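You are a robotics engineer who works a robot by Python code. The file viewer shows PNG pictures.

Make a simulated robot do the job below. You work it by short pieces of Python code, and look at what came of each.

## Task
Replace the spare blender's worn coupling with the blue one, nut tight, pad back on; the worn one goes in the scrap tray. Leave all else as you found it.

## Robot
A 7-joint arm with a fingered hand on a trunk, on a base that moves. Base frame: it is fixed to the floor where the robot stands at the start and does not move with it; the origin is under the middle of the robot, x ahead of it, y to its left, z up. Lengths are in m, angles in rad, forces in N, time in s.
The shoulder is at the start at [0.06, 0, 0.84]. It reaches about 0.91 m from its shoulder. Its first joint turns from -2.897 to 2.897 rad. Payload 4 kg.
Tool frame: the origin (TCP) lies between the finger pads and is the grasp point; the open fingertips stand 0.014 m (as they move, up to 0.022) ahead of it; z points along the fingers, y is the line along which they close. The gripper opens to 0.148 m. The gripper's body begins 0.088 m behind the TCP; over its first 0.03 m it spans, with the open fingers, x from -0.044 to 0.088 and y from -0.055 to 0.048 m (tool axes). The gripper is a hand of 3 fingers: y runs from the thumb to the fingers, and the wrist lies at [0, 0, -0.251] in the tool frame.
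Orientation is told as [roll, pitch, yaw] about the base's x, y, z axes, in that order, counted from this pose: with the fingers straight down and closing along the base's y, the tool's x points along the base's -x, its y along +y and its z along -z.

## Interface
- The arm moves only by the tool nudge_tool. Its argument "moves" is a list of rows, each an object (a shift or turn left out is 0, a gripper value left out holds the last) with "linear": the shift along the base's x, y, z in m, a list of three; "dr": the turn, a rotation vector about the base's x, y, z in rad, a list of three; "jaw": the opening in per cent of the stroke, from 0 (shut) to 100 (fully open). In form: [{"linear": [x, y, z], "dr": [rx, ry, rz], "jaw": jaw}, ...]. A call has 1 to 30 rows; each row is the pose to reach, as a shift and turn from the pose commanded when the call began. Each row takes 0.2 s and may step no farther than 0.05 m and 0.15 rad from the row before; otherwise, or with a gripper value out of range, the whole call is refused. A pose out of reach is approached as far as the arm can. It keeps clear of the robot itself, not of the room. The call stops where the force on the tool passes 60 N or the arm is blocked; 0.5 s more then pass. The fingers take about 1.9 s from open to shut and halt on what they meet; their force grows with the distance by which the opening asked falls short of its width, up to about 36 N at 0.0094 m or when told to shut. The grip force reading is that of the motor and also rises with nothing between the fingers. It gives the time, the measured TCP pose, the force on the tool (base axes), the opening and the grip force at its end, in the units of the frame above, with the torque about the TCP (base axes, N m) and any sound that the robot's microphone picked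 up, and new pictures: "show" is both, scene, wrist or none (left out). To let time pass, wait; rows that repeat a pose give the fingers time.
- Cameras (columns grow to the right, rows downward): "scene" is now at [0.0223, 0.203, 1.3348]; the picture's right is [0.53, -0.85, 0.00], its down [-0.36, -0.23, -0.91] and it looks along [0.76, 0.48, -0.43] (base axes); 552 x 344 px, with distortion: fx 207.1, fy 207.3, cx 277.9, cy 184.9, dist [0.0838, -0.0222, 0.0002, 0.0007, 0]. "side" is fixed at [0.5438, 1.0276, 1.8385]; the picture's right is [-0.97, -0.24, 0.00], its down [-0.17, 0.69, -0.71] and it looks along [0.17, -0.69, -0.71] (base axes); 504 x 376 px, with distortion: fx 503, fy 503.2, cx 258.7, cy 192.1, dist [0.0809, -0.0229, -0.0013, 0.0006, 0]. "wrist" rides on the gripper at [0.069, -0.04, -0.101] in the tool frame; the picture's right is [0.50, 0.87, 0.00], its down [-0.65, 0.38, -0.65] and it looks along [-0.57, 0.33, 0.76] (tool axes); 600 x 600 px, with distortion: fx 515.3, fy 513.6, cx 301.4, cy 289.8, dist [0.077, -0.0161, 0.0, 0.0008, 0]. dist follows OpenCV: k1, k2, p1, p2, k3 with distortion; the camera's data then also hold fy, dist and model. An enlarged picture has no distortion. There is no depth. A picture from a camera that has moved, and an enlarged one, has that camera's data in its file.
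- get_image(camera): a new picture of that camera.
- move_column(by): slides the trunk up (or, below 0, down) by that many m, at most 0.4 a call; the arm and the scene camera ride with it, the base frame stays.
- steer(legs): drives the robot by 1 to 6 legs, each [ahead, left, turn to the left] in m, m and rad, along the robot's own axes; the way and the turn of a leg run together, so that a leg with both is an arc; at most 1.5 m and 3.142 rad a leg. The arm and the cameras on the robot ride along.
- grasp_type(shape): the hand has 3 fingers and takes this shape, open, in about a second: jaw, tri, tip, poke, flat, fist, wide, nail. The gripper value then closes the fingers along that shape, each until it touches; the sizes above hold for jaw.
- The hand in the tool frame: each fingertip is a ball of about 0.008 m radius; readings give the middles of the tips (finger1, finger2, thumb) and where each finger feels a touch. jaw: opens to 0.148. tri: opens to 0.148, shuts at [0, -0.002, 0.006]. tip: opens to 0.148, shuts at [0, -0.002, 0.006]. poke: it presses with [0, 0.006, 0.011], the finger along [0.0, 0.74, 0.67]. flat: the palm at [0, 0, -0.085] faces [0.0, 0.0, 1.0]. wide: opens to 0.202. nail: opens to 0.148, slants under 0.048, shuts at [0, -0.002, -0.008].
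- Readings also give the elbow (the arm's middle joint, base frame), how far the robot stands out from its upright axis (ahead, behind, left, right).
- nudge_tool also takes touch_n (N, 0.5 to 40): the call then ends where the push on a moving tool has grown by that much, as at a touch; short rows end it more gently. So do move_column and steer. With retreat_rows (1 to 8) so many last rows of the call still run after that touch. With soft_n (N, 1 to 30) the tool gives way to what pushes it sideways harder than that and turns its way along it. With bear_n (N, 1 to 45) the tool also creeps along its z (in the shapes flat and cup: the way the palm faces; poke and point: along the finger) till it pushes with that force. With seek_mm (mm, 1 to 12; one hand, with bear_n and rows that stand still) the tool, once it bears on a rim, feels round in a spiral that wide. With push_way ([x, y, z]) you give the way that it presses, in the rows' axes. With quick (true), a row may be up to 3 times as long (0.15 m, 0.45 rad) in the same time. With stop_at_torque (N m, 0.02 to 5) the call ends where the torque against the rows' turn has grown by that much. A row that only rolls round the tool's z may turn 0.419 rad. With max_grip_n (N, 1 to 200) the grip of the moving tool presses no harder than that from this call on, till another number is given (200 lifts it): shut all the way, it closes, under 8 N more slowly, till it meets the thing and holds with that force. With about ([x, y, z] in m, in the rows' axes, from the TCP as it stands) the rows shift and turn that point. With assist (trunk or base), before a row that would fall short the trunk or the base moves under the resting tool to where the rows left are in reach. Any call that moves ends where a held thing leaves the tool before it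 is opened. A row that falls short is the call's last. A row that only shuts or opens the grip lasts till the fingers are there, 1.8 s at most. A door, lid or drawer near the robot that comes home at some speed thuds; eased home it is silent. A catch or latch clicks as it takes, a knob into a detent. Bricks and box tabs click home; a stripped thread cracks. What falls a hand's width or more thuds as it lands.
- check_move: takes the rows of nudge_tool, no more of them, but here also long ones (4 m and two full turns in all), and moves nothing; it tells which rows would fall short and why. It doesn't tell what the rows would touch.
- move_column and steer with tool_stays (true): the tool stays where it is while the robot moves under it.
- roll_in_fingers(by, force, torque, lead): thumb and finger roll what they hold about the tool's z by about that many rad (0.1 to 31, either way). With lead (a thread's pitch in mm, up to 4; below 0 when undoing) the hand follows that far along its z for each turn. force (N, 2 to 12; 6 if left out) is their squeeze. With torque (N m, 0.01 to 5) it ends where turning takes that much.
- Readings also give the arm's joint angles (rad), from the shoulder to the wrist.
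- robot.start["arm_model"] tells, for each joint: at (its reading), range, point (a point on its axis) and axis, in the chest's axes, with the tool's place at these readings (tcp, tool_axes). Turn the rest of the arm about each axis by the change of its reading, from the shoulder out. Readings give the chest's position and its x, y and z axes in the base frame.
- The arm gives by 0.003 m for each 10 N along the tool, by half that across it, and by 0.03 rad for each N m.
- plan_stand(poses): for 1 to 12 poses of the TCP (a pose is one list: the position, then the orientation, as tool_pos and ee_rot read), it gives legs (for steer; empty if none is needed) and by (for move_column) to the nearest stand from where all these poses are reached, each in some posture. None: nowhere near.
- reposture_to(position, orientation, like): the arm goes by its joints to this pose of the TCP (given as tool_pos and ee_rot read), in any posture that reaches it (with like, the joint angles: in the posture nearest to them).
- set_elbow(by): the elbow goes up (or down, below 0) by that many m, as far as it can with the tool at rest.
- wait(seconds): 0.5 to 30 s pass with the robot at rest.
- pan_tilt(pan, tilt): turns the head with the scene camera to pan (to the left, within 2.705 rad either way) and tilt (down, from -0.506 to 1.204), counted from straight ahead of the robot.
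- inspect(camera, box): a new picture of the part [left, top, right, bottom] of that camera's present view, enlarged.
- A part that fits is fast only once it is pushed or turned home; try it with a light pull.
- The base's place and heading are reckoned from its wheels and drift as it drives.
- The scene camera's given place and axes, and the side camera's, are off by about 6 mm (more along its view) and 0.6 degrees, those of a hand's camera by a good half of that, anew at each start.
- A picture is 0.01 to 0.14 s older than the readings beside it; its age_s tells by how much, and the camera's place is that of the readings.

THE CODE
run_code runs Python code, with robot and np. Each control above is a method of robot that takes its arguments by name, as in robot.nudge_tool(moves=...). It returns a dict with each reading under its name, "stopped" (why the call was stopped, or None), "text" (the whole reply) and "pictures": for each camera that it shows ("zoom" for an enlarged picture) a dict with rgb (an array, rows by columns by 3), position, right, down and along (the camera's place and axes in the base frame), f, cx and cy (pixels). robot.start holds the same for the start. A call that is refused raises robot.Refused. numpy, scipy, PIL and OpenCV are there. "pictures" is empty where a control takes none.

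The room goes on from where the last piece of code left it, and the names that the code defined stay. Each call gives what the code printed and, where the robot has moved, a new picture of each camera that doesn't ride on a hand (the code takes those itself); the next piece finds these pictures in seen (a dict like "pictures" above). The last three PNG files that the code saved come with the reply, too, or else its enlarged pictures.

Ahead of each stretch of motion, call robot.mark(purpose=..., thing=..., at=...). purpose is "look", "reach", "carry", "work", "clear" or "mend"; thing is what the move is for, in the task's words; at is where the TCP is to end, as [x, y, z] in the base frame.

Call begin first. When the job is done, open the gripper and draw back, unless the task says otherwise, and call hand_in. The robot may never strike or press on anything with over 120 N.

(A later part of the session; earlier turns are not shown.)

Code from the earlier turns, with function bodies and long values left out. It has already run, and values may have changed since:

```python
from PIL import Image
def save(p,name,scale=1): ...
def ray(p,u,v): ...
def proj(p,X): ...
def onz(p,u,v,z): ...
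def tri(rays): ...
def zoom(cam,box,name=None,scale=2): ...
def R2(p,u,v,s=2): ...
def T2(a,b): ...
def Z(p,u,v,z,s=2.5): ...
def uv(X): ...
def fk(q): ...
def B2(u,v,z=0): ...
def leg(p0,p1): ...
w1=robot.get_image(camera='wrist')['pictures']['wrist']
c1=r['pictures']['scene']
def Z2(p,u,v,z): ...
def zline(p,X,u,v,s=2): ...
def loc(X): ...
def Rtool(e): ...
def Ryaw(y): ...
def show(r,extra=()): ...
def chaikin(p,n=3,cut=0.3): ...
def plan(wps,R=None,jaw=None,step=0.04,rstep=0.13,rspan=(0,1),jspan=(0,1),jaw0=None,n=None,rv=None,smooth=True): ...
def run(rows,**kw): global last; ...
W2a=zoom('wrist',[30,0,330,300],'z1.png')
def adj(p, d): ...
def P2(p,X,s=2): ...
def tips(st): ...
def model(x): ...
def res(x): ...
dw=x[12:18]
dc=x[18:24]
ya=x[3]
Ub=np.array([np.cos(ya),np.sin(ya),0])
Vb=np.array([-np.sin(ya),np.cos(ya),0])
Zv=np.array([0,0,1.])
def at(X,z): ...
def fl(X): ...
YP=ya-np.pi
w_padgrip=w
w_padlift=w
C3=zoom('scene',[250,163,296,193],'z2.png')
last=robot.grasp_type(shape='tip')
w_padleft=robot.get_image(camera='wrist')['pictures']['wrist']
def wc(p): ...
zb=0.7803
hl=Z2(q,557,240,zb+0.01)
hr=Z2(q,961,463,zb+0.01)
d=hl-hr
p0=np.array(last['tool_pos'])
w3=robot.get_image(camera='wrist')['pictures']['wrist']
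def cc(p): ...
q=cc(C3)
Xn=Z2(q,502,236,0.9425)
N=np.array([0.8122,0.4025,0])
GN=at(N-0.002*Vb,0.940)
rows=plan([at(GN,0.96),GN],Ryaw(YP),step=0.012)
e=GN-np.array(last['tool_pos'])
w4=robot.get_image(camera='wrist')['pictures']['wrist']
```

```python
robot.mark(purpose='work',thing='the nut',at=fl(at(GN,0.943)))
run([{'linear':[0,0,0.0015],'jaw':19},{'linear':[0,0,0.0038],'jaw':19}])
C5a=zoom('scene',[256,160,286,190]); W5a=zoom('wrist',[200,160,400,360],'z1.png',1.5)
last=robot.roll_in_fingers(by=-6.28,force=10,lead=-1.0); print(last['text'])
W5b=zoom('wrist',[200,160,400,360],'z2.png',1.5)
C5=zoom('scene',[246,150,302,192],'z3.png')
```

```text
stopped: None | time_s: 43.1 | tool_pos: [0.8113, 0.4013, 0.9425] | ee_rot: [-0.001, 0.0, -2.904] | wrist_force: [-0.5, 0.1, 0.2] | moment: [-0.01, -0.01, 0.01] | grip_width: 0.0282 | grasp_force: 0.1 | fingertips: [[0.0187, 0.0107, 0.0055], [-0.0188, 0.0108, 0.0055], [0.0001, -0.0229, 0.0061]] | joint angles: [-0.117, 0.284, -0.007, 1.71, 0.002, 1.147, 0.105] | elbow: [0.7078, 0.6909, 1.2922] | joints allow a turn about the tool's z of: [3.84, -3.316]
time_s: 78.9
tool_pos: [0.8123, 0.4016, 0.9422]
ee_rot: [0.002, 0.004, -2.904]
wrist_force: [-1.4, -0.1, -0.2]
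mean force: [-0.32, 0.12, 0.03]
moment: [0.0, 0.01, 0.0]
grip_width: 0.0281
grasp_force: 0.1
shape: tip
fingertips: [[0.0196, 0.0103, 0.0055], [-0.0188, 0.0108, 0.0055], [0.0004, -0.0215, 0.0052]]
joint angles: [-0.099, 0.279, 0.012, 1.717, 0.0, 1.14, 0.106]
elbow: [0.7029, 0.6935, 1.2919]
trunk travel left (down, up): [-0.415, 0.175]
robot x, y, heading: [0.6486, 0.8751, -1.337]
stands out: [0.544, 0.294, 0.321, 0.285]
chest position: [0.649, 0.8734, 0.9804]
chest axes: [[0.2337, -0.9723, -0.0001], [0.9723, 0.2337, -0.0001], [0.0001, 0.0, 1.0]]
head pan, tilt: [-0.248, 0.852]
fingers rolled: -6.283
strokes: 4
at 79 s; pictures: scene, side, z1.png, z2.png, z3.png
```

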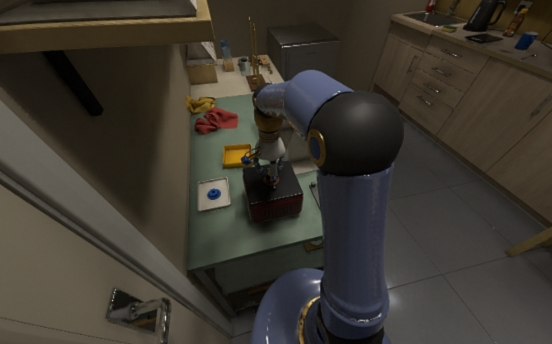

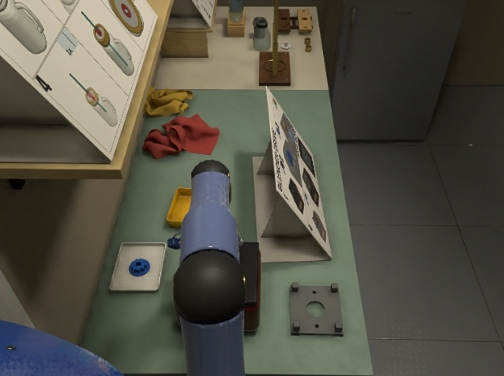

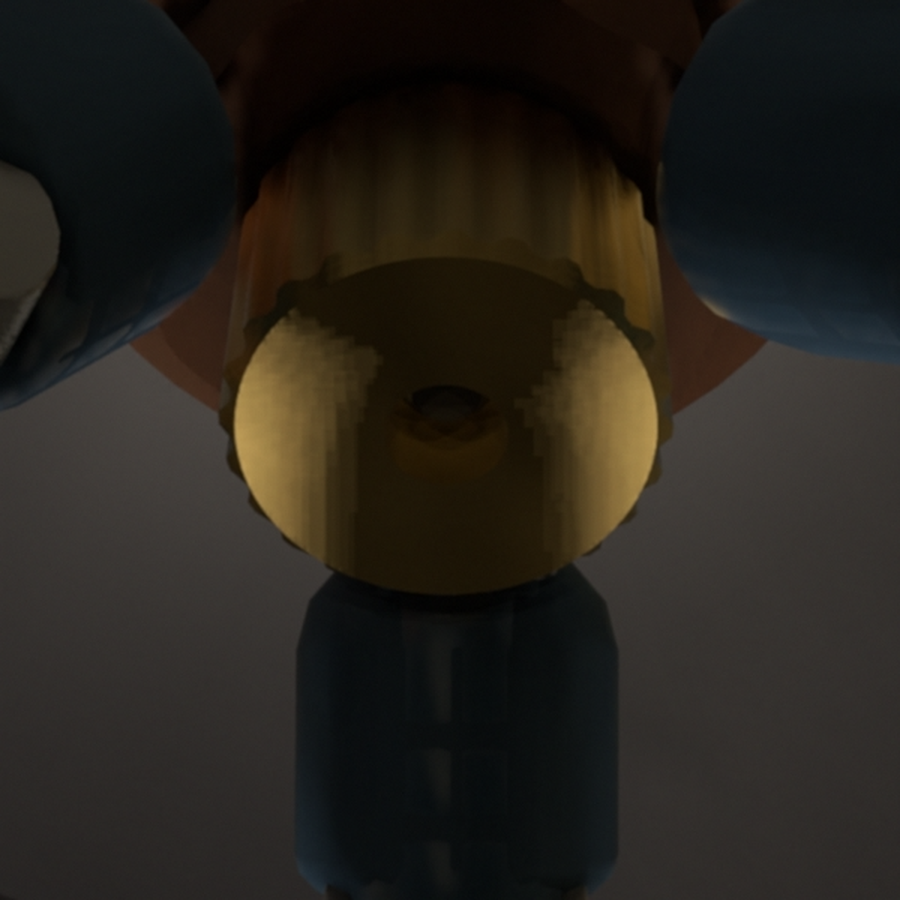

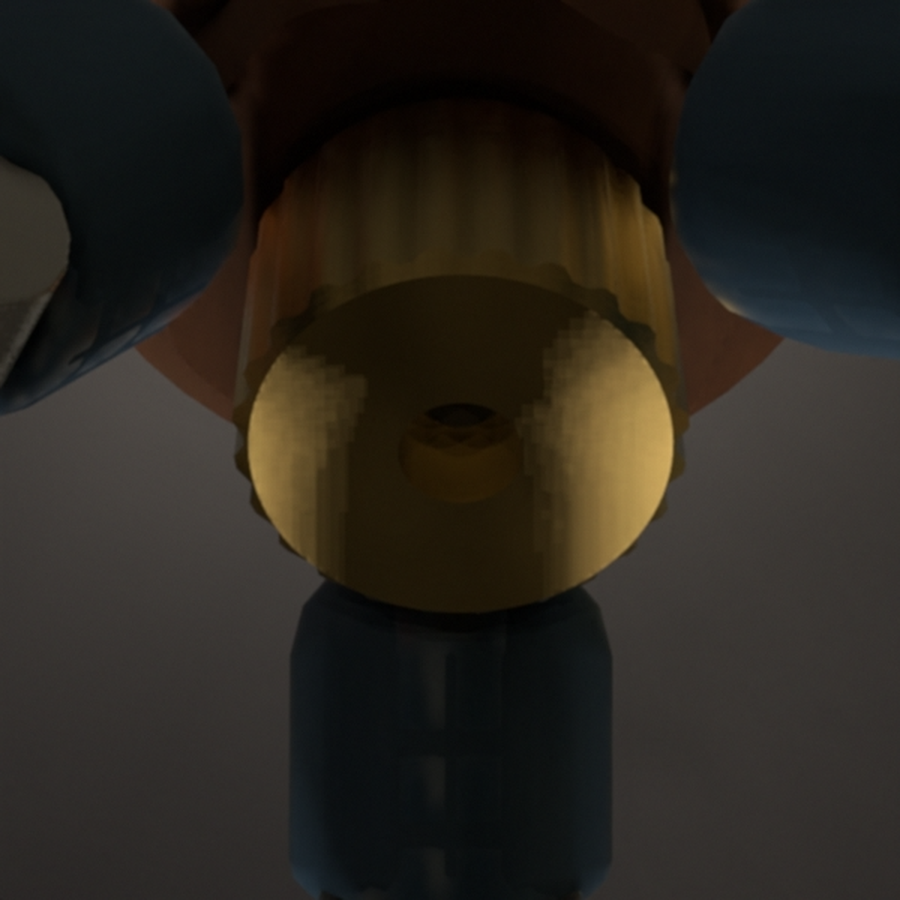

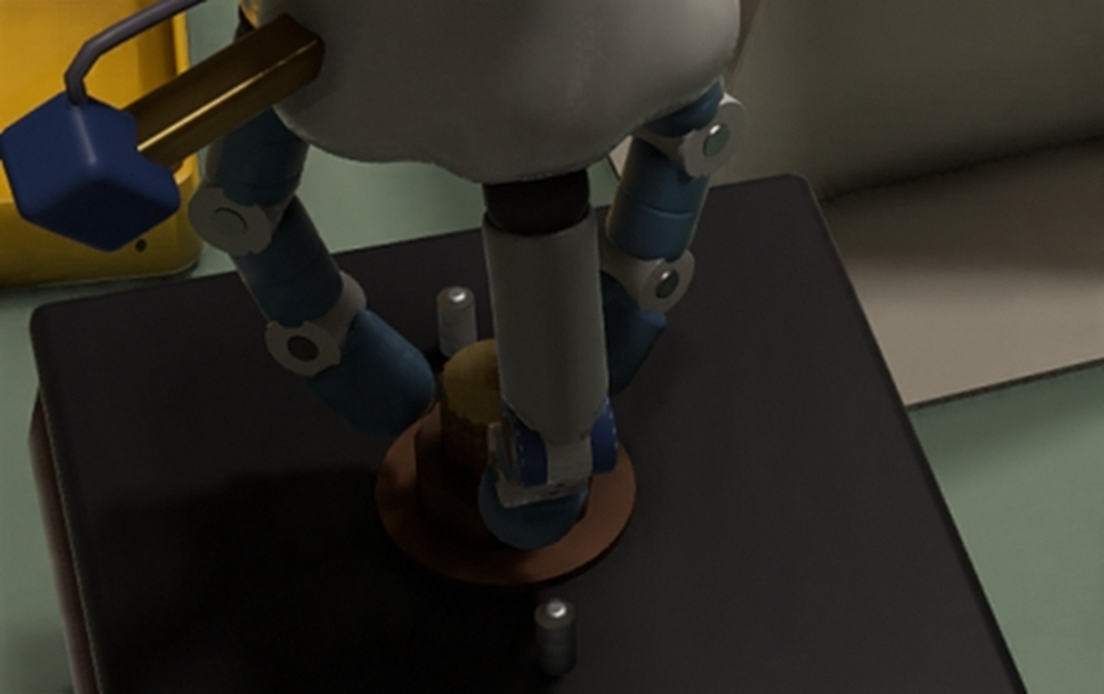

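```python
C5b=zoom('scene',[256,160,286,190])
a=np.concatenate([C5a['rgb'][:,120:430],C5b['rgb'][:,120:430]],1).astype(float)
Image.fromarray(np.clip(a*2,0,255).astype(np.uint8)).resize((a.shape[1]*2,a.shape[0]*2),Image.LANCZOS).save('z1.png')
print(C5a['position'],C5b['position'],C5a['f'],C5a['cy'],C5b['cy'])
for p_,o,pin in ((W5a,(446,426),None),(W5b,(461,443),None)):
    print(zline(wc(p_),N,*o,1.5))
q=cc(C3); print('stud top edge seen at',zline(q,Xn-0.003*Vb,502,245))
```

```text
[0.7805 0.8844 1.4374] [0.7805 0.8844 1.4374] 2398.9 287.6 287.6
0.9445460666714085
0.9454074474962266
stud top edge seen at 0.9376260333014357
at 79 s; pictures: z1.png
```

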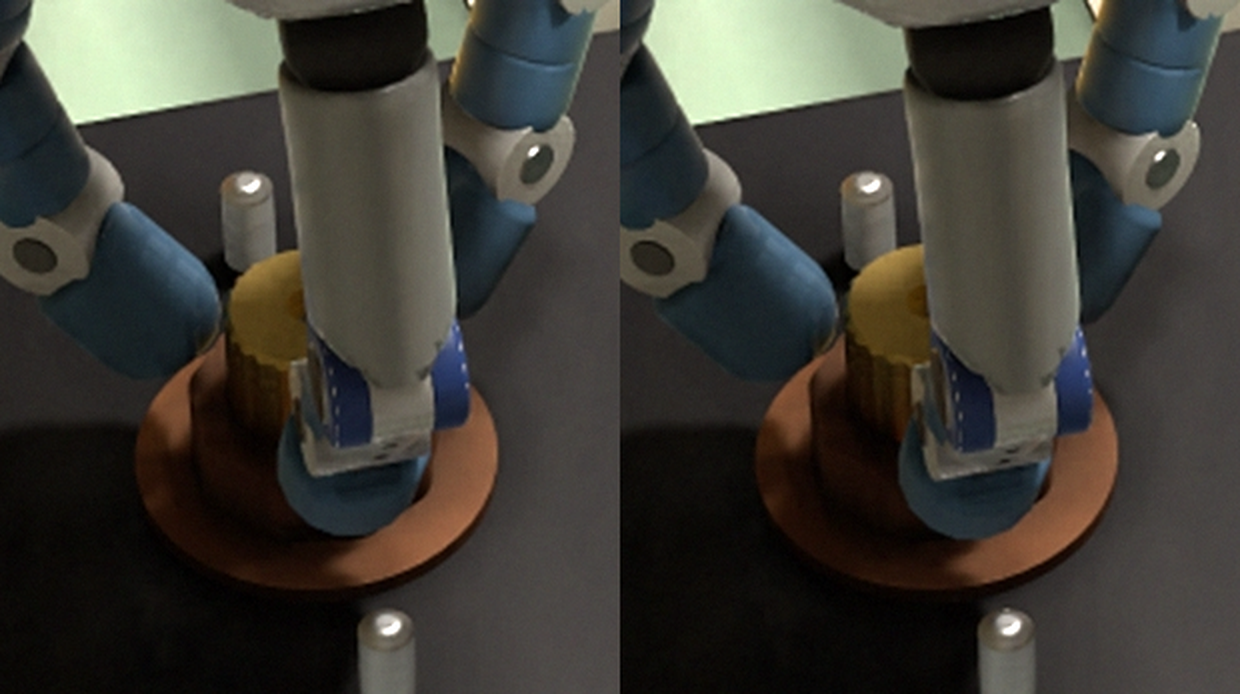

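```python
last=robot.roll_in_fingers(by=-31,force=8,lead=-1.0); print(last['text'])
W5c=zoom('wrist',[200,160,400,360],'z2.png',1.5)
C5c=zoom('scene',[256,160,286,190],'z3.png')
```

```text
time_s: 142.1
tool_pos: [0.8115, 0.4006, 0.9447]
ee_rot: [0.014, -0.004, 0.072]
wrist_force: [0.0, 0.2, -0.2]
mean force: [0.2, -0.11, 0.03]
moment: [-0.03, 0.03, 0.01]
grip_width: 0.0295
grasp_force: 0.0
shape: tip
fingertips: [[0.0196, 0.0103, 0.0055], [-0.0188, 0.0108, 0.0055], [0.0004, -0.0215, 0.0052]]
joint angles: [0.271, 0.318, 0.468, 1.695, -0.145, 1.176, -2.744]
elbow: [0.6772, 0.6801, 1.291]
trunk travel left (down, up): [-0.415, 0.175]
robot x, y, heading: [0.6486, 0.8751, -1.337]
stands out: [0.563, 0.294, 0.321, 0.285]
chest position: [0.649, 0.8734, 0.9804]
chest axes: [[0.2337, -0.9723, -0.0001], [0.9723, 0.2337, -0.0001], [0.0001, 0.0, 1.0]]
head pan, tilt: [-0.248, 0.852]
fingers rolled: -15.533
strokes: 6
at 142 s; pictures: scene, side, z2.png, z3.png
```

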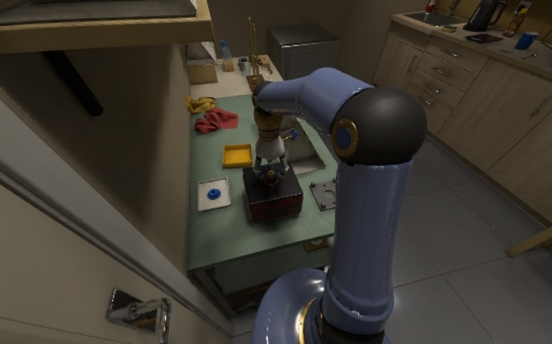

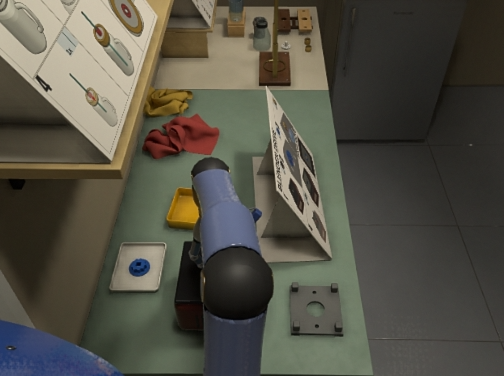

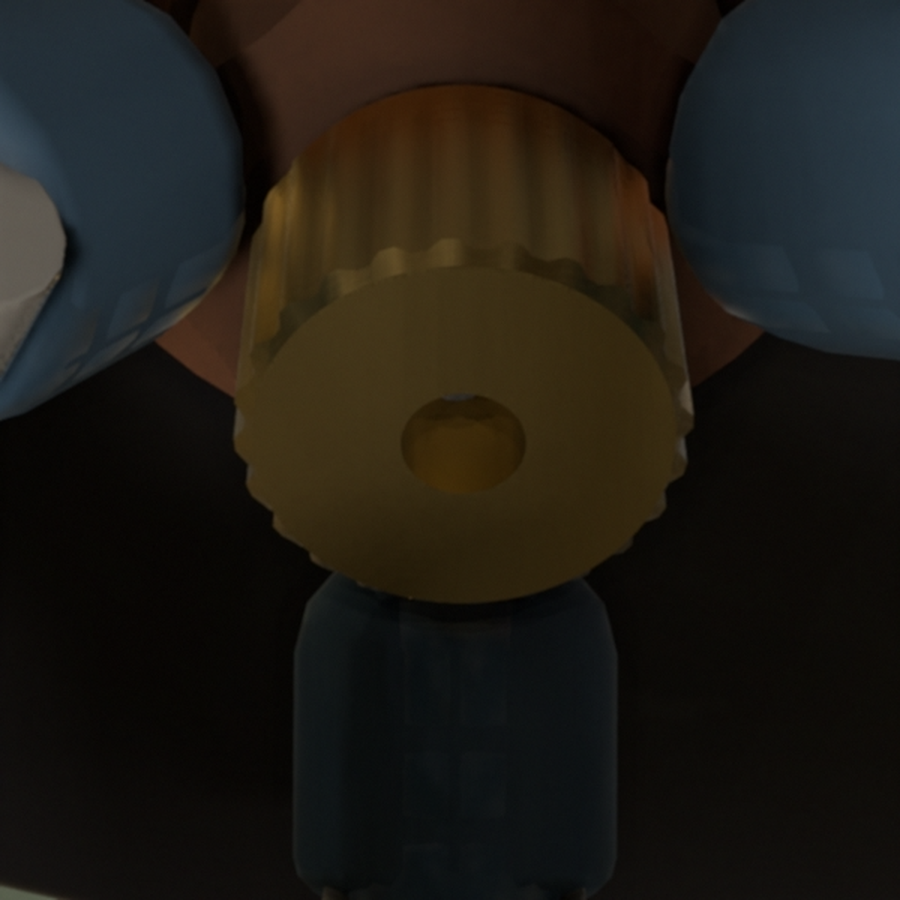

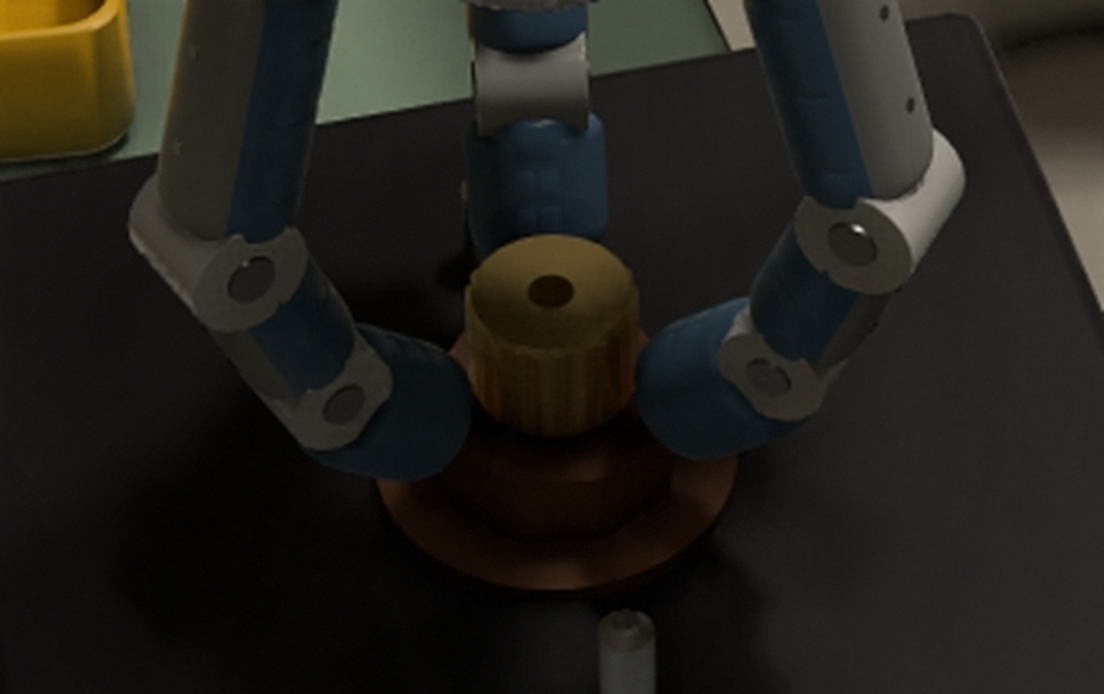

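```python
def rolls(a0,a1,lin0=(0,0,0),lin1=(0,0,0),m=0.41):
    n=int(np.ceil(abs(a1-a0)/m))+1
    w=np.ones(n); w[0]=w[-1]=0.5; f=np.cumsum(w)/w.sum()
    return [{'linear':fl(np.array(lin0)+(np.array(lin1)-np.array(lin0))*t),'dr':[0,0,float(a0+(a1-a0)*t)]} for t in f]
def brief(r): print(r['time_s'],r['stopped'],'pos',r['tool_pos'],'rot',r['ee_rot'],'F',r['wrist_force'],r.get('mean force'),'M',r['moment'],'w',r['grip_width'],r['grasp_force'],'q',r['joint angles'],{k:r[k] for k in r if 'sound' in k or 'heard' in k},r.get('touch'))
def go(rows,**kw):
    global last
    last=robot.nudge_tool(moves=rows,**kw); brief(last); return last
turned=21.8
robot.mark(purpose='work',thing='the nut',at=fl(at(N,0.953)))
try:
    rows=rolls(0,-5.5,lin1=(0.0005,0.001,0.0012))
    rows.append(dict(rows[-1],jaw=0))
    go(rows,max_grip_n=8)
except robot.Refused as e: print(e)
W5c=zoom('wrist',[200,160,400,360],'z2.png',1.5)
```

```text
146.4 None pos [0.8138, 0.404, 0.9453] rot [0.012, -0.007, 0.856] F [-0.7, -0.3, 0.2] None M [0.01, 0.02, 0.01] w 0.0213 5.8 q [-0.384, 0.3, -0.33, 1.696, 0.103, 1.176, 2.548] {} [[0.012, 0.0073, 0.0059], [-0.0078, 0.0057, 0.0057], [-0.0006, -0.0129, 0.0064]]
at 146 s; pictures: scene, side, z2.png
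```

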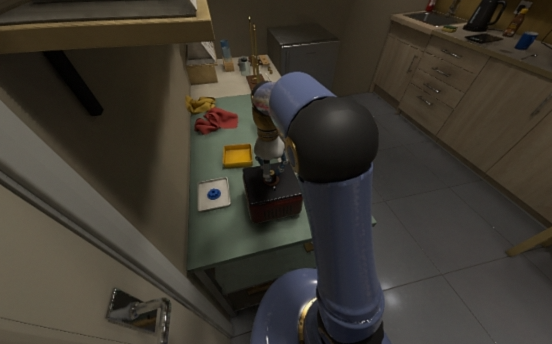

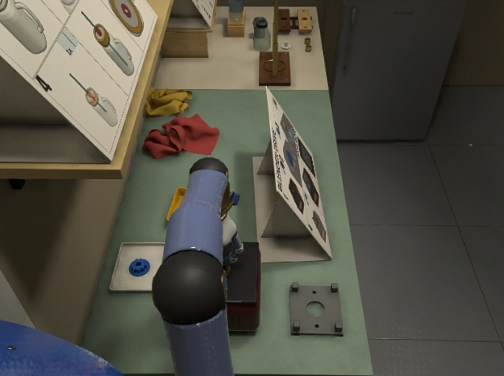

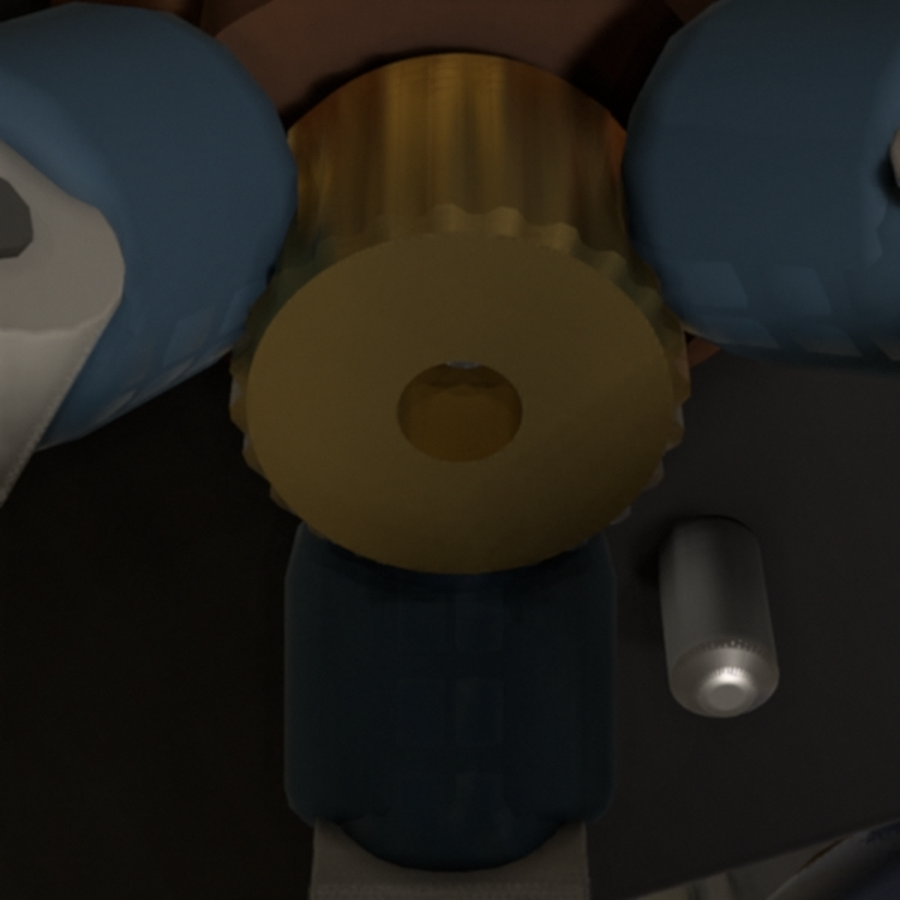

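```python
rows=rolls(0,5.5,lin1=(-0.0008,-0.001,0.0024)); rows+= [rows[-1]]
go(rows); turned+=5.5
W5c=zoom('wrist',[200,160,400,360],'z2.png',1.5)
C5c=zoom('scene',[256,160,286,190],'z3.png')
```

```text
150.0 None pos [0.8106, 0.402, 0.9476] rot [0.013, -0.008, 0.074] F [1.2, -1.5, -0.8] None M [-0.01, -0.04, 0.02] w 0.0207 6.1 q [0.271, 0.312, 0.464, 1.689, -0.136, 1.185, -2.754] {} [[0.0113, 0.0066, 0.006], [-0.0086, 0.0068, 0.0062], [0.0003, -0.0124, 0.0057]]
at 150 s; pictures: scene, side, z2.png, z3.png
```

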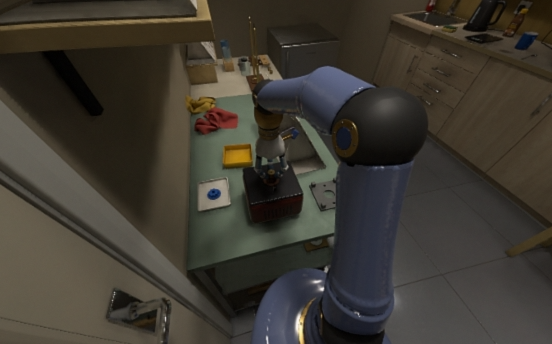

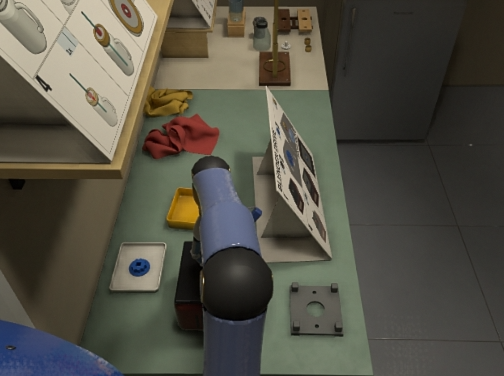

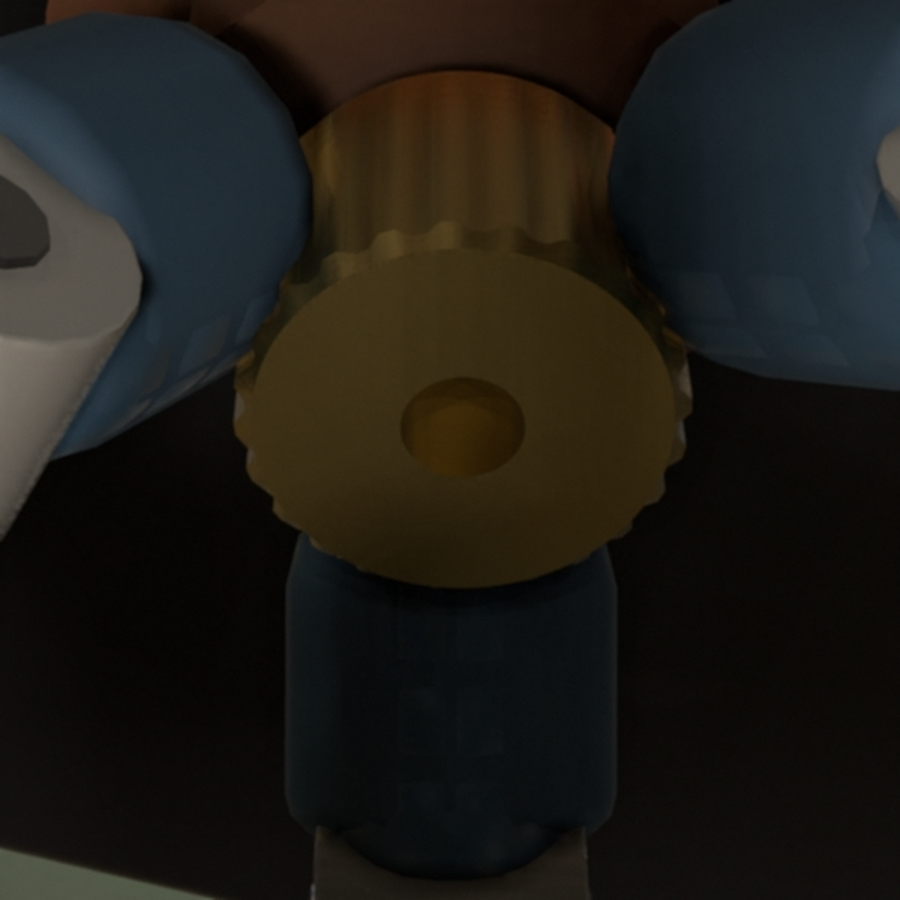

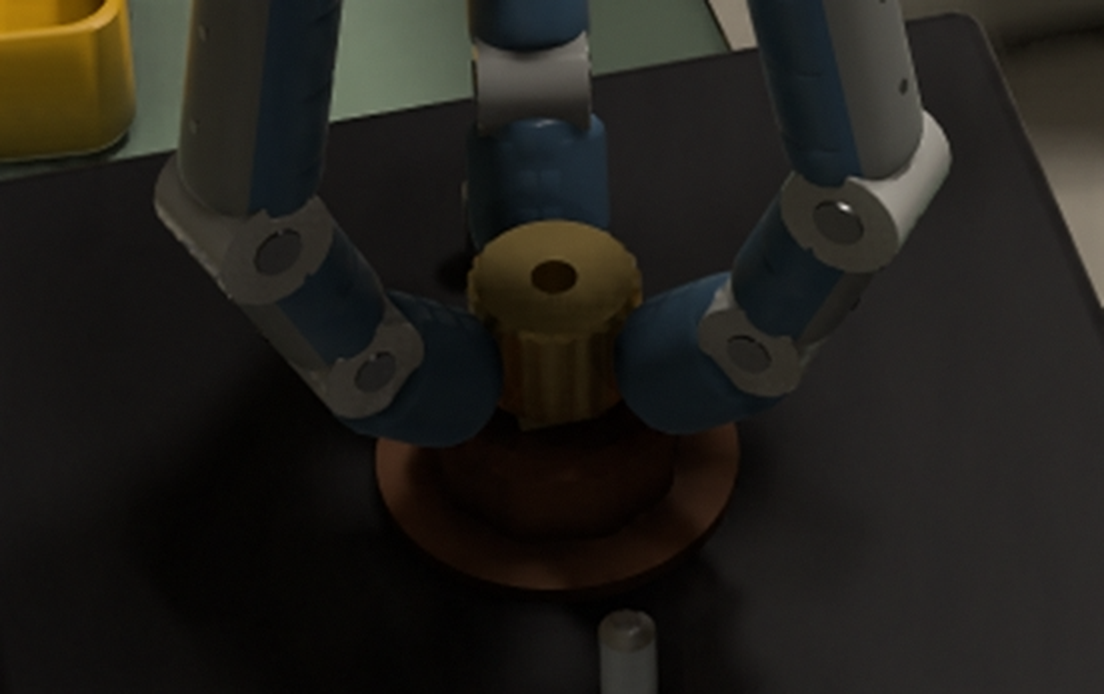

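```python
st_nutfree=last; W_nutfree=W5c
NUTSPOT=N-0.058*Ub+0.055*Vb
robot.mark(purpose='carry',thing='the nut',at=fl(at(NUTSPOT,0.925)))
go([{'linear':[0,0,z]} for z in (0.002,0.005,0.009,0.013,0.017)],touch_n=6)
W6=zoom('wrist',[200,100,400,300],'z2.png',1.5)
C6=zoom('scene',[256,160,286,190],'z3.png')
```

```text
151.5 None pos [0.812, 0.4018, 0.9652] rot [0.015, -0.007, 0.073] F [0.1, 0.6, 0.0] None M [-0.04, -0.01, 0.0] w 0.0215 5.8 q [0.274, 0.298, 0.466, 1.655, -0.127, 1.232, -2.759] {} [[0.0123, 0.007, 0.0058], [-0.009, 0.0068, 0.0061], [0.0003, -0.0121, 0.0055]]
at 152 s; pictures: scene, side, z2.png, z3.png
```

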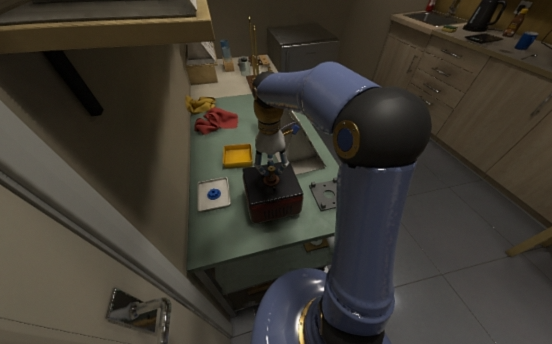

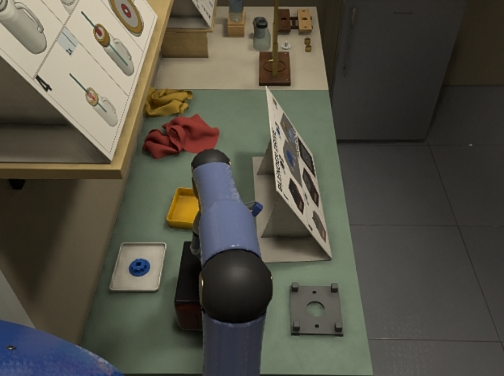

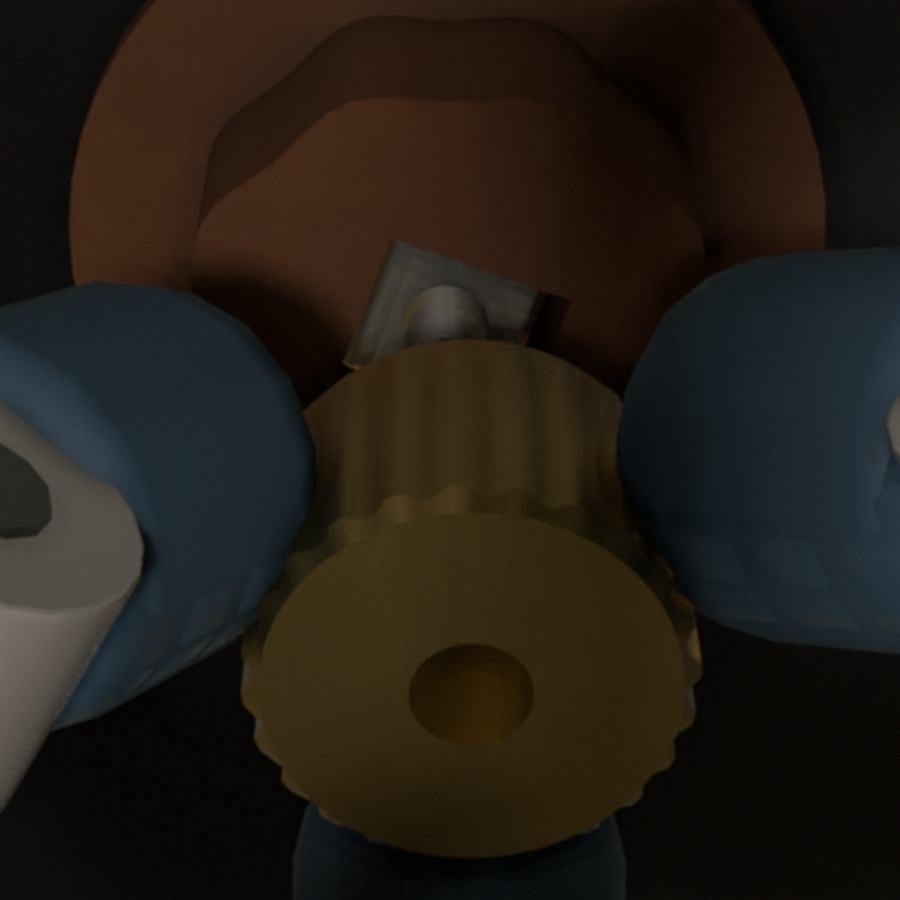

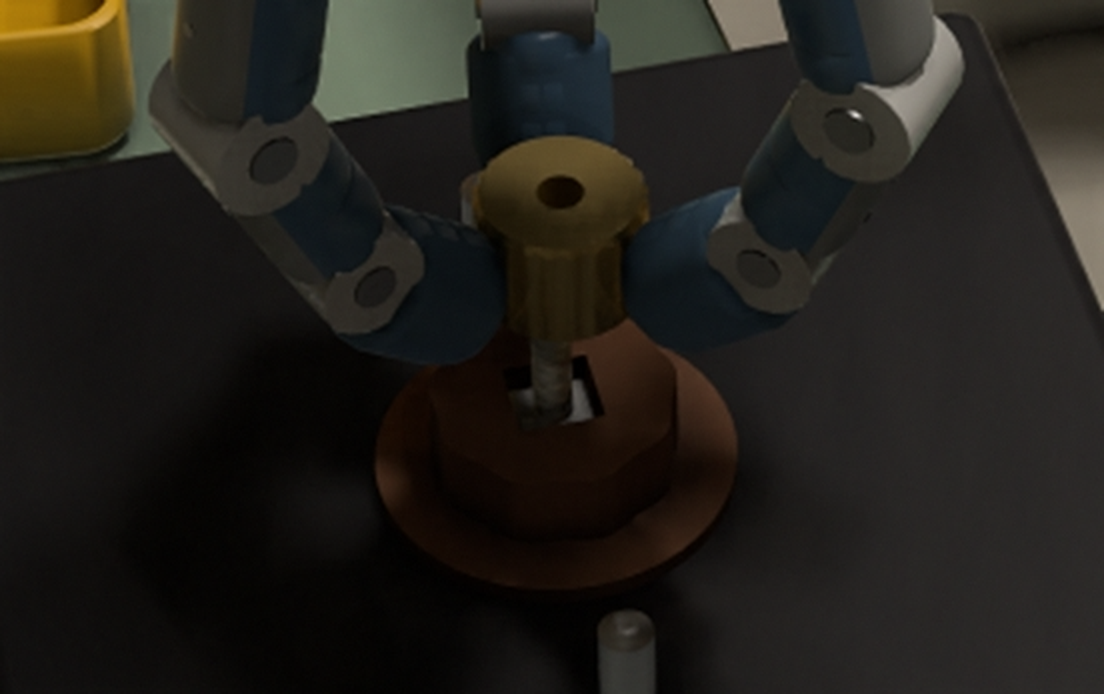

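```python
YH=ya-np.pi/2
p0=np.array(last['tool_pos'])
rows=plan([at(p0,0.974),at(NUTSPOT,0.974),at(NUTSPOT,0.94)],Ryaw(YH),step=0.02,rstep=0.145)
print(len(rows)); go(rows)
p0=np.array(last['tool_pos'])
go([{'linear':fl(at(NUTSPOT,z)-p0)} for z in (0.935,0.931,0.9285,0.927,0.9255,0.924,0.9225,0.921)],touch_n=2.5)
W7=zoom('wrist',[150,100,450,400],'z2.png',1.5)
C7=zoom('scene',[250,155,310,200],'z3.png')
```

```text
13
154.6 None pos [0.7439, 0.4416, 0.9391] rot [-0.002, 0.004, -1.335] F [-0.5, -1.1, -0.3] None M [-0.03, 0.01, 0.01] w 0.0219 5.3 q [0.271, 0.133, 0.271, 1.93, -0.042, 1.087, -1.555] {} [[0.011, 0.0075, 0.0064], [-0.0092, 0.0065, 0.0065], [-0.0001, -0.0116, 0.0047]]
156.5 stopped in row 7: the force on the tool changed by as much as was asked; the commanded pose now lies on the row's line, as far along as the tool got pos [0.7414, 0.4451, 0.9272] rot [-0.002, 0.004, -1.335] F [-0.1, 0.8, 1.2] None M [-0.02, -0.04, -0.06] w 0.0223 6.9 q [0.272, 0.141, 0.269, 1.963, -0.045, 1.045, -1.555] {} [[0.0107, 0.0067, 0.0052], [-0.0084, 0.0073, 0.0066], [-0.0006, -0.0115, 0.0049]]
at 157 s; pictures: scene, side, z2.png, z3.png
```

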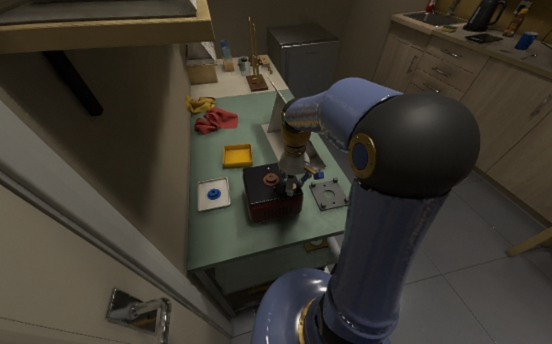

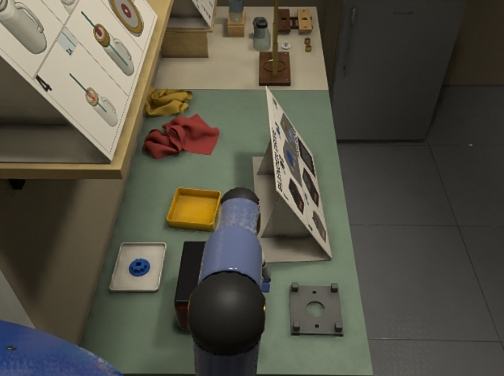

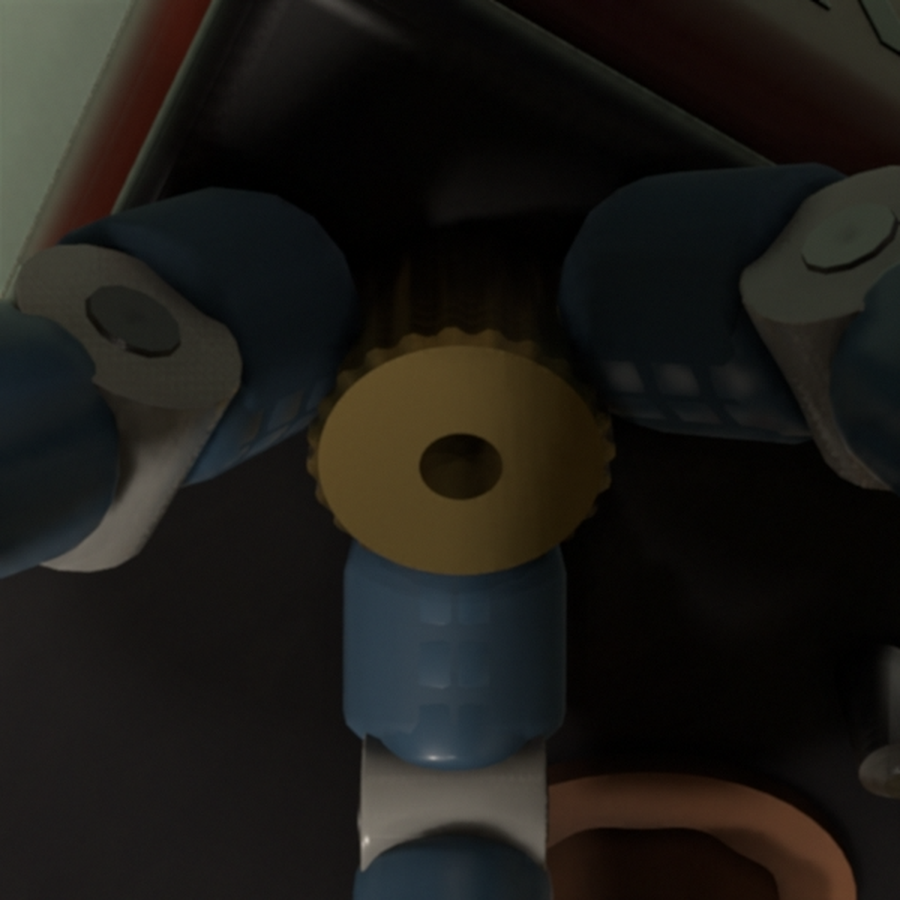

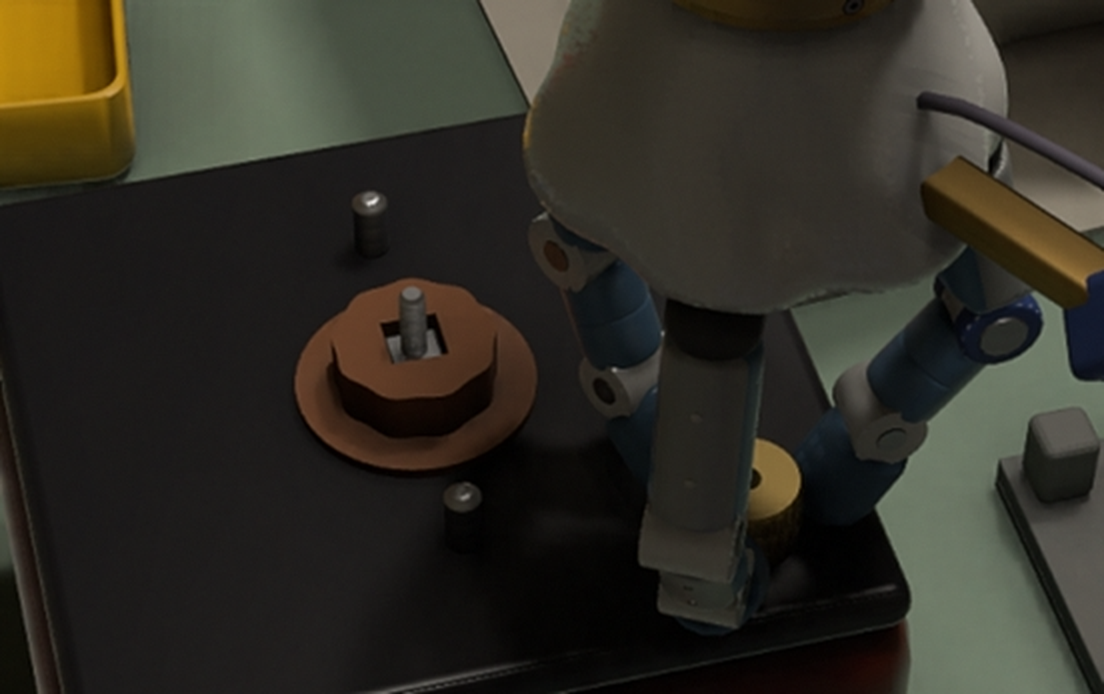

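```python
st_nutdown=last
robot.mark(purpose='clear',thing='the nut',at=fl(at(NUTSPOT,0.965)))
go([{'linear':[0,0,0],'jaw':35}])
Wn=zoom('wrist',[150,100,450,400]); st_n=last
if not last.get('touch'):
    robot.mark(purpose='reach',thing='the worn coupling',at=fl(at(N,0.928)))
    p0=np.array(last['tool_pos'])
    rows=plan([at(p0,0.972),at(N,0.975),at(N,0.948)],Ryaw(YH),step=0.022)
    print(len(rows)); go(rows)
W8=zoom('wrist',[150,100,450,400],'z2.png',2); st8=last
C8=zoom('scene',[250,155,310,200],'z3.png')
```

```text
157.9 None pos [0.7415, 0.4451, 0.9271] rot [-0.002, 0.004, -1.335] F [-0.3, -0.5, -0.1] [-0.23, -0.04, 0.47] M [0.02, 0.01, 0.0] w 0.0514 0.1 q [0.272, 0.141, 0.269, 1.963, -0.045, 1.045, -1.555] {} None
8
160.0 None pos [0.8137, 0.4007, 0.9478] rot [-0.002, 0.004, -1.335] F [-0.4, -0.2, 0.4] None M [0.04, 0.01, 0.0] w 0.0515 0.0 q [0.147, 0.297, 0.318, 1.696, -0.101, 1.168, -1.375] {} None
at 160 s; pictures: scene, side, z2.png, z3.png
```

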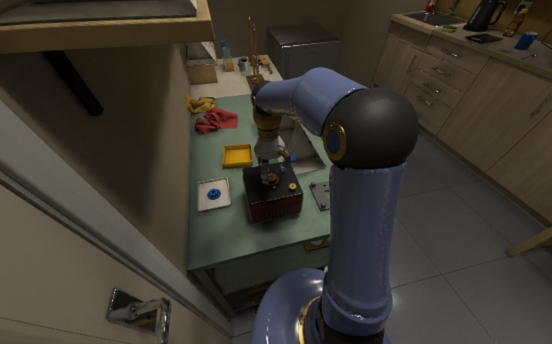

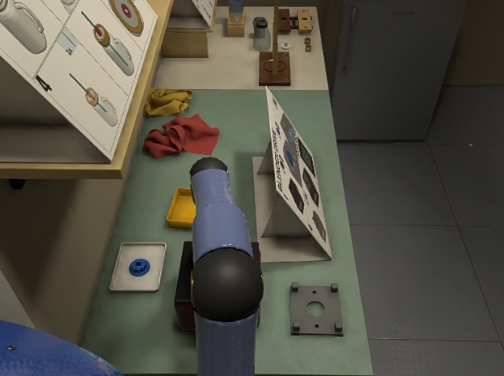

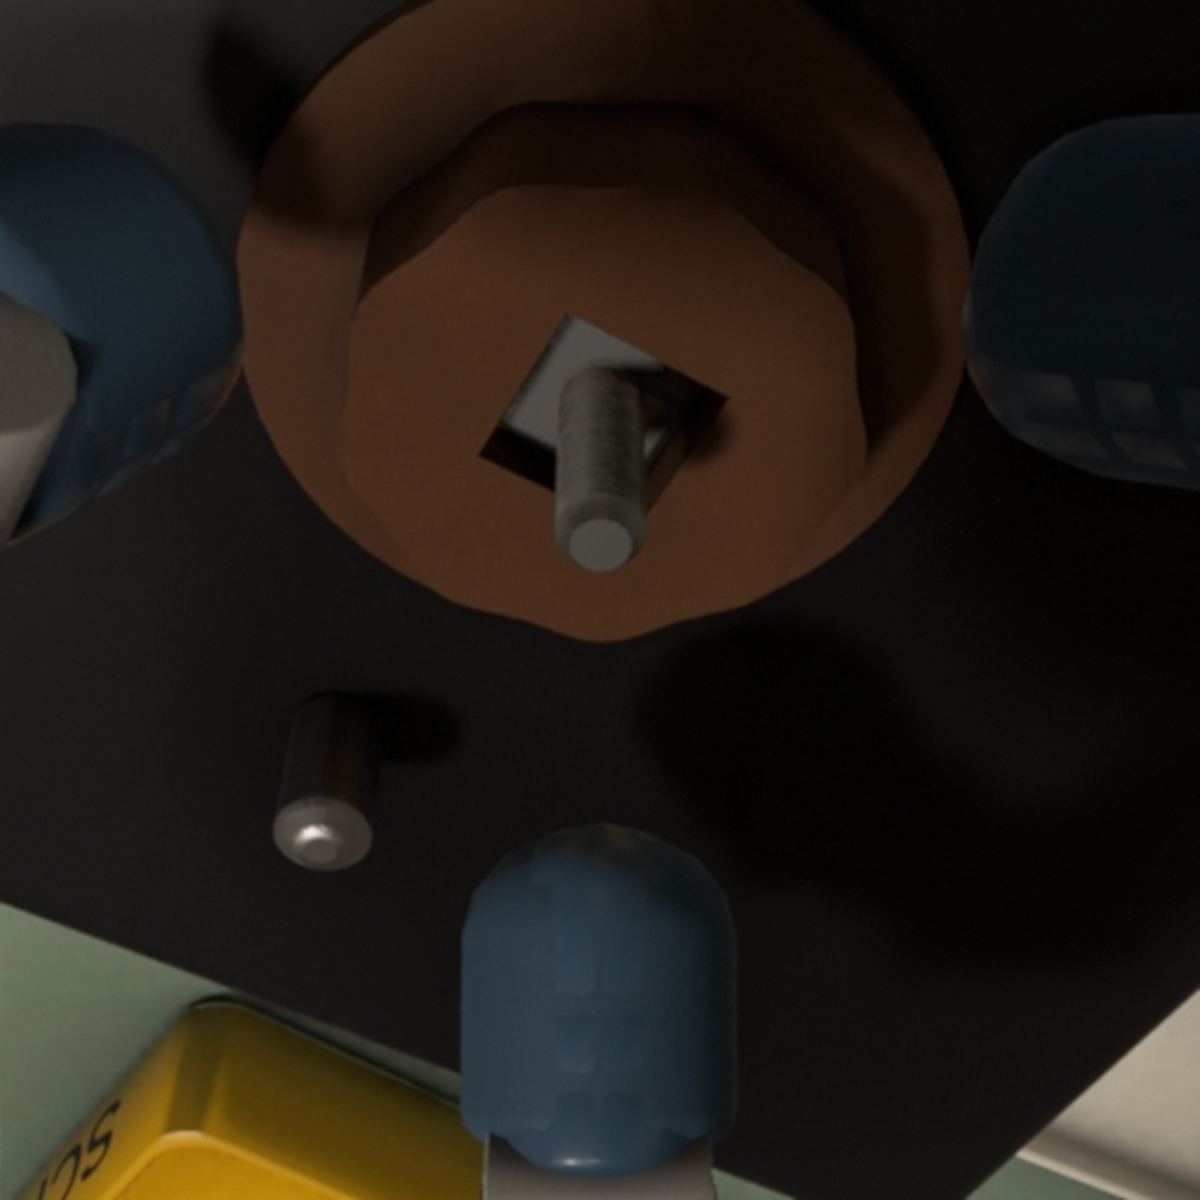

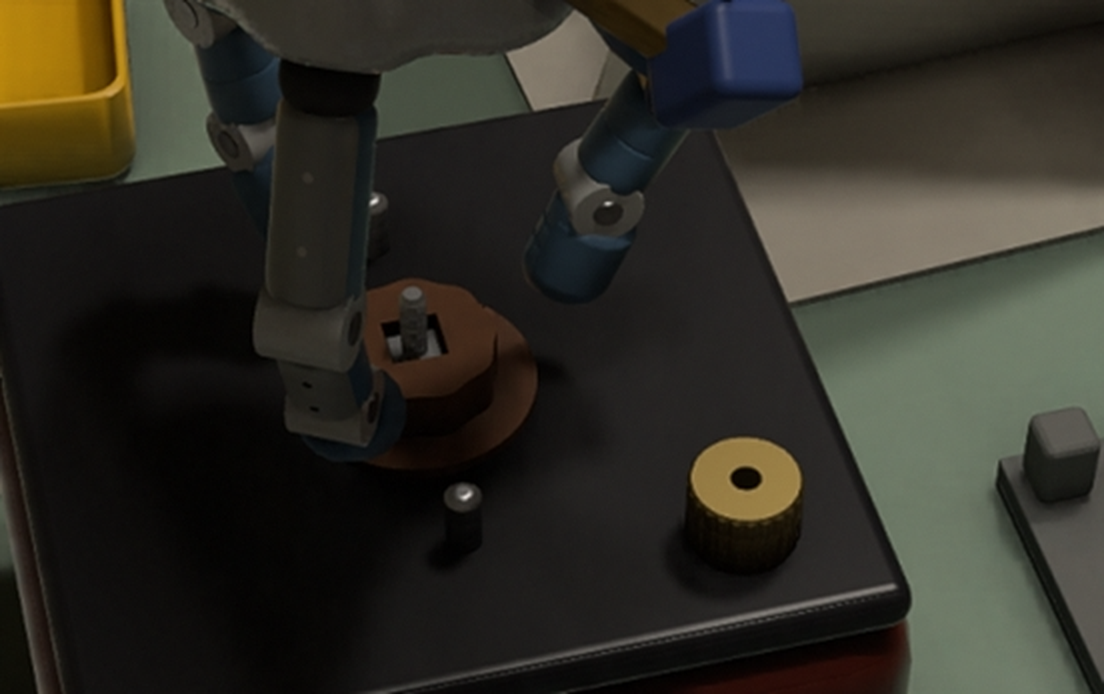

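```python
q=wc(W8)
hc=[Z2(q,*a,0.925) for a in [(479,454),(569,314),(729,397)]]
print('hole ctr',(hc[0]+hc[2])/2,[ (np.linalg.norm(hc[i+1]-hc[i]),np.degrees(np.arctan2(*(hc[i+1]-hc[i])[1::-1]))%90) for i in (0,1)])
S0=(hc[0]+hc[2])/2
print('stud top z',zline(q,S0,601,545),Z2(q,601,545,0.9385),'stud dia',np.linalg.norm(Z2(q,556,515,0.936)-Z2(q,647,515,0.936)),'pin',Z2(q,321,848,0.924)+0.0456*Vb)
print('square top z',zline(q,hc[0]+0.0005*(Ub+Vb),502,421))
print('nut',Z2(cc(C8),745,478,0.9265),'stud by scene',Z2(cc(C8),413,294,0.9385))
q=wc(w1)
tr=[Z(q,*a,0.81,1.5) for a in [(309,517),(446,577),(361,654),(227,600)]]; print([uv(t) for t in tr]); TR=np.mean(tr,0); print(TR,uv(TR))
q=cc(c1); print('tray by scene',[uv(Z(q,*a,0.81)) for a in [(557,404),(633,399),(629,360),(558,364)]])
sh=np.array(last['chest position'])+0.06*np.array(last['chest axes'][0]); print('shoulder',sh,uv(sh))
for dv in (0.0,0.015,0.025):
  for tilt in (10,15,20,25):
    T=at(TR+dv*Vb-0.005*Ub,0.806); a=(sh-T); a[2]=0; a/=np.linalg.norm(a)
    wr=T+0.251*(np.sin(np.radians(tilt))*a+np.cos(np.radians(tilt))*Zv)
    print(dv,tilt,round(np.linalg.norm(wr-sh),3),end='; ')
```

```text
hole ctr [0.8139 0.4015 0.925 ] [(np.float64(0.012569185225198013), np.float64(13.094844563003548)), (np.float64(0.012516966371892077), np.float64(13.643127762969597))]
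stud top z 0.9394586954407655 [0.8143 0.401  0.9385] stud dia 0.005902354312978233 pin [0.8145 0.4005 0.924 ]
square top z 0.9207757121205558
nut [0.7421 0.4451 0.9265] stud by scene [0.812  0.4017 0.9385]
[array([ 0.9293, -0.0207,  0.81  ]), array([ 1.049 , -0.0299,  0.81  ]), array([ 1.0369, -0.1569,  0.81  ]), array([ 0.9112, -0.1423,  0.81  ])]
[0.9751 0.1424 0.81  ] [ 0.9816 -0.0874  0.81  ]
tray by scene [array([ 1.0516, -0.0507,  0.81  ]), array([ 0.919 , -0.0303,  0.81  ]), array([ 0.9081, -0.1427,  0.81  ]), array([ 1.0415, -0.164 ,  0.81  ])]
shoulder [0.663  0.8151 0.9804] [0.8339 0.6392 0.9804]
0.0 10 0.701; 0.0 15 0.679; 0.0 20 0.658; 0.0 25 0.637; 0.015 10 0.686; 0.015 15 0.664; 0.015 20 0.643; 0.015 25 0.622; 0.025 10 0.676; 0.025 15 0.655; 0.025 20 0.633; 0.025 25 0.612;
at 160 s; pictures: none, as the robot has not moved
```

```python
d=np.array([0.0002,0.0008,0.9288-last['tool_pos'][2]])
rows=[{'linear':fl(d*f)} for f in (0.2,0.55,0.85,1.0)]; rows.append(dict(rows[-1],jaw=0))
go(rows,max_grip_n=10)
W9=zoom('wrist',[150,100,450,400],'z2.png',2); st9=last
C9=zoom('scene',[250,155,310,200],'z3.png')
```

```text
162.5 None pos [0.8142, 0.402, 0.9276] rot [0.0, 0.004, -1.335] F [0.8, 1.4, -0.1] None M [0.0, -0.06, 0.01] w 0.037 10.0 q [0.143, 0.314, 0.314, 1.733, -0.106, 1.115, -1.368] {} [[0.0251, 0.0095, 0.0145], [-0.0251, 0.0096, 0.0146], [-0.0004, -0.022, 0.0068]]
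at 163 s; pictures: scene, side, z2.png, z3.png
```

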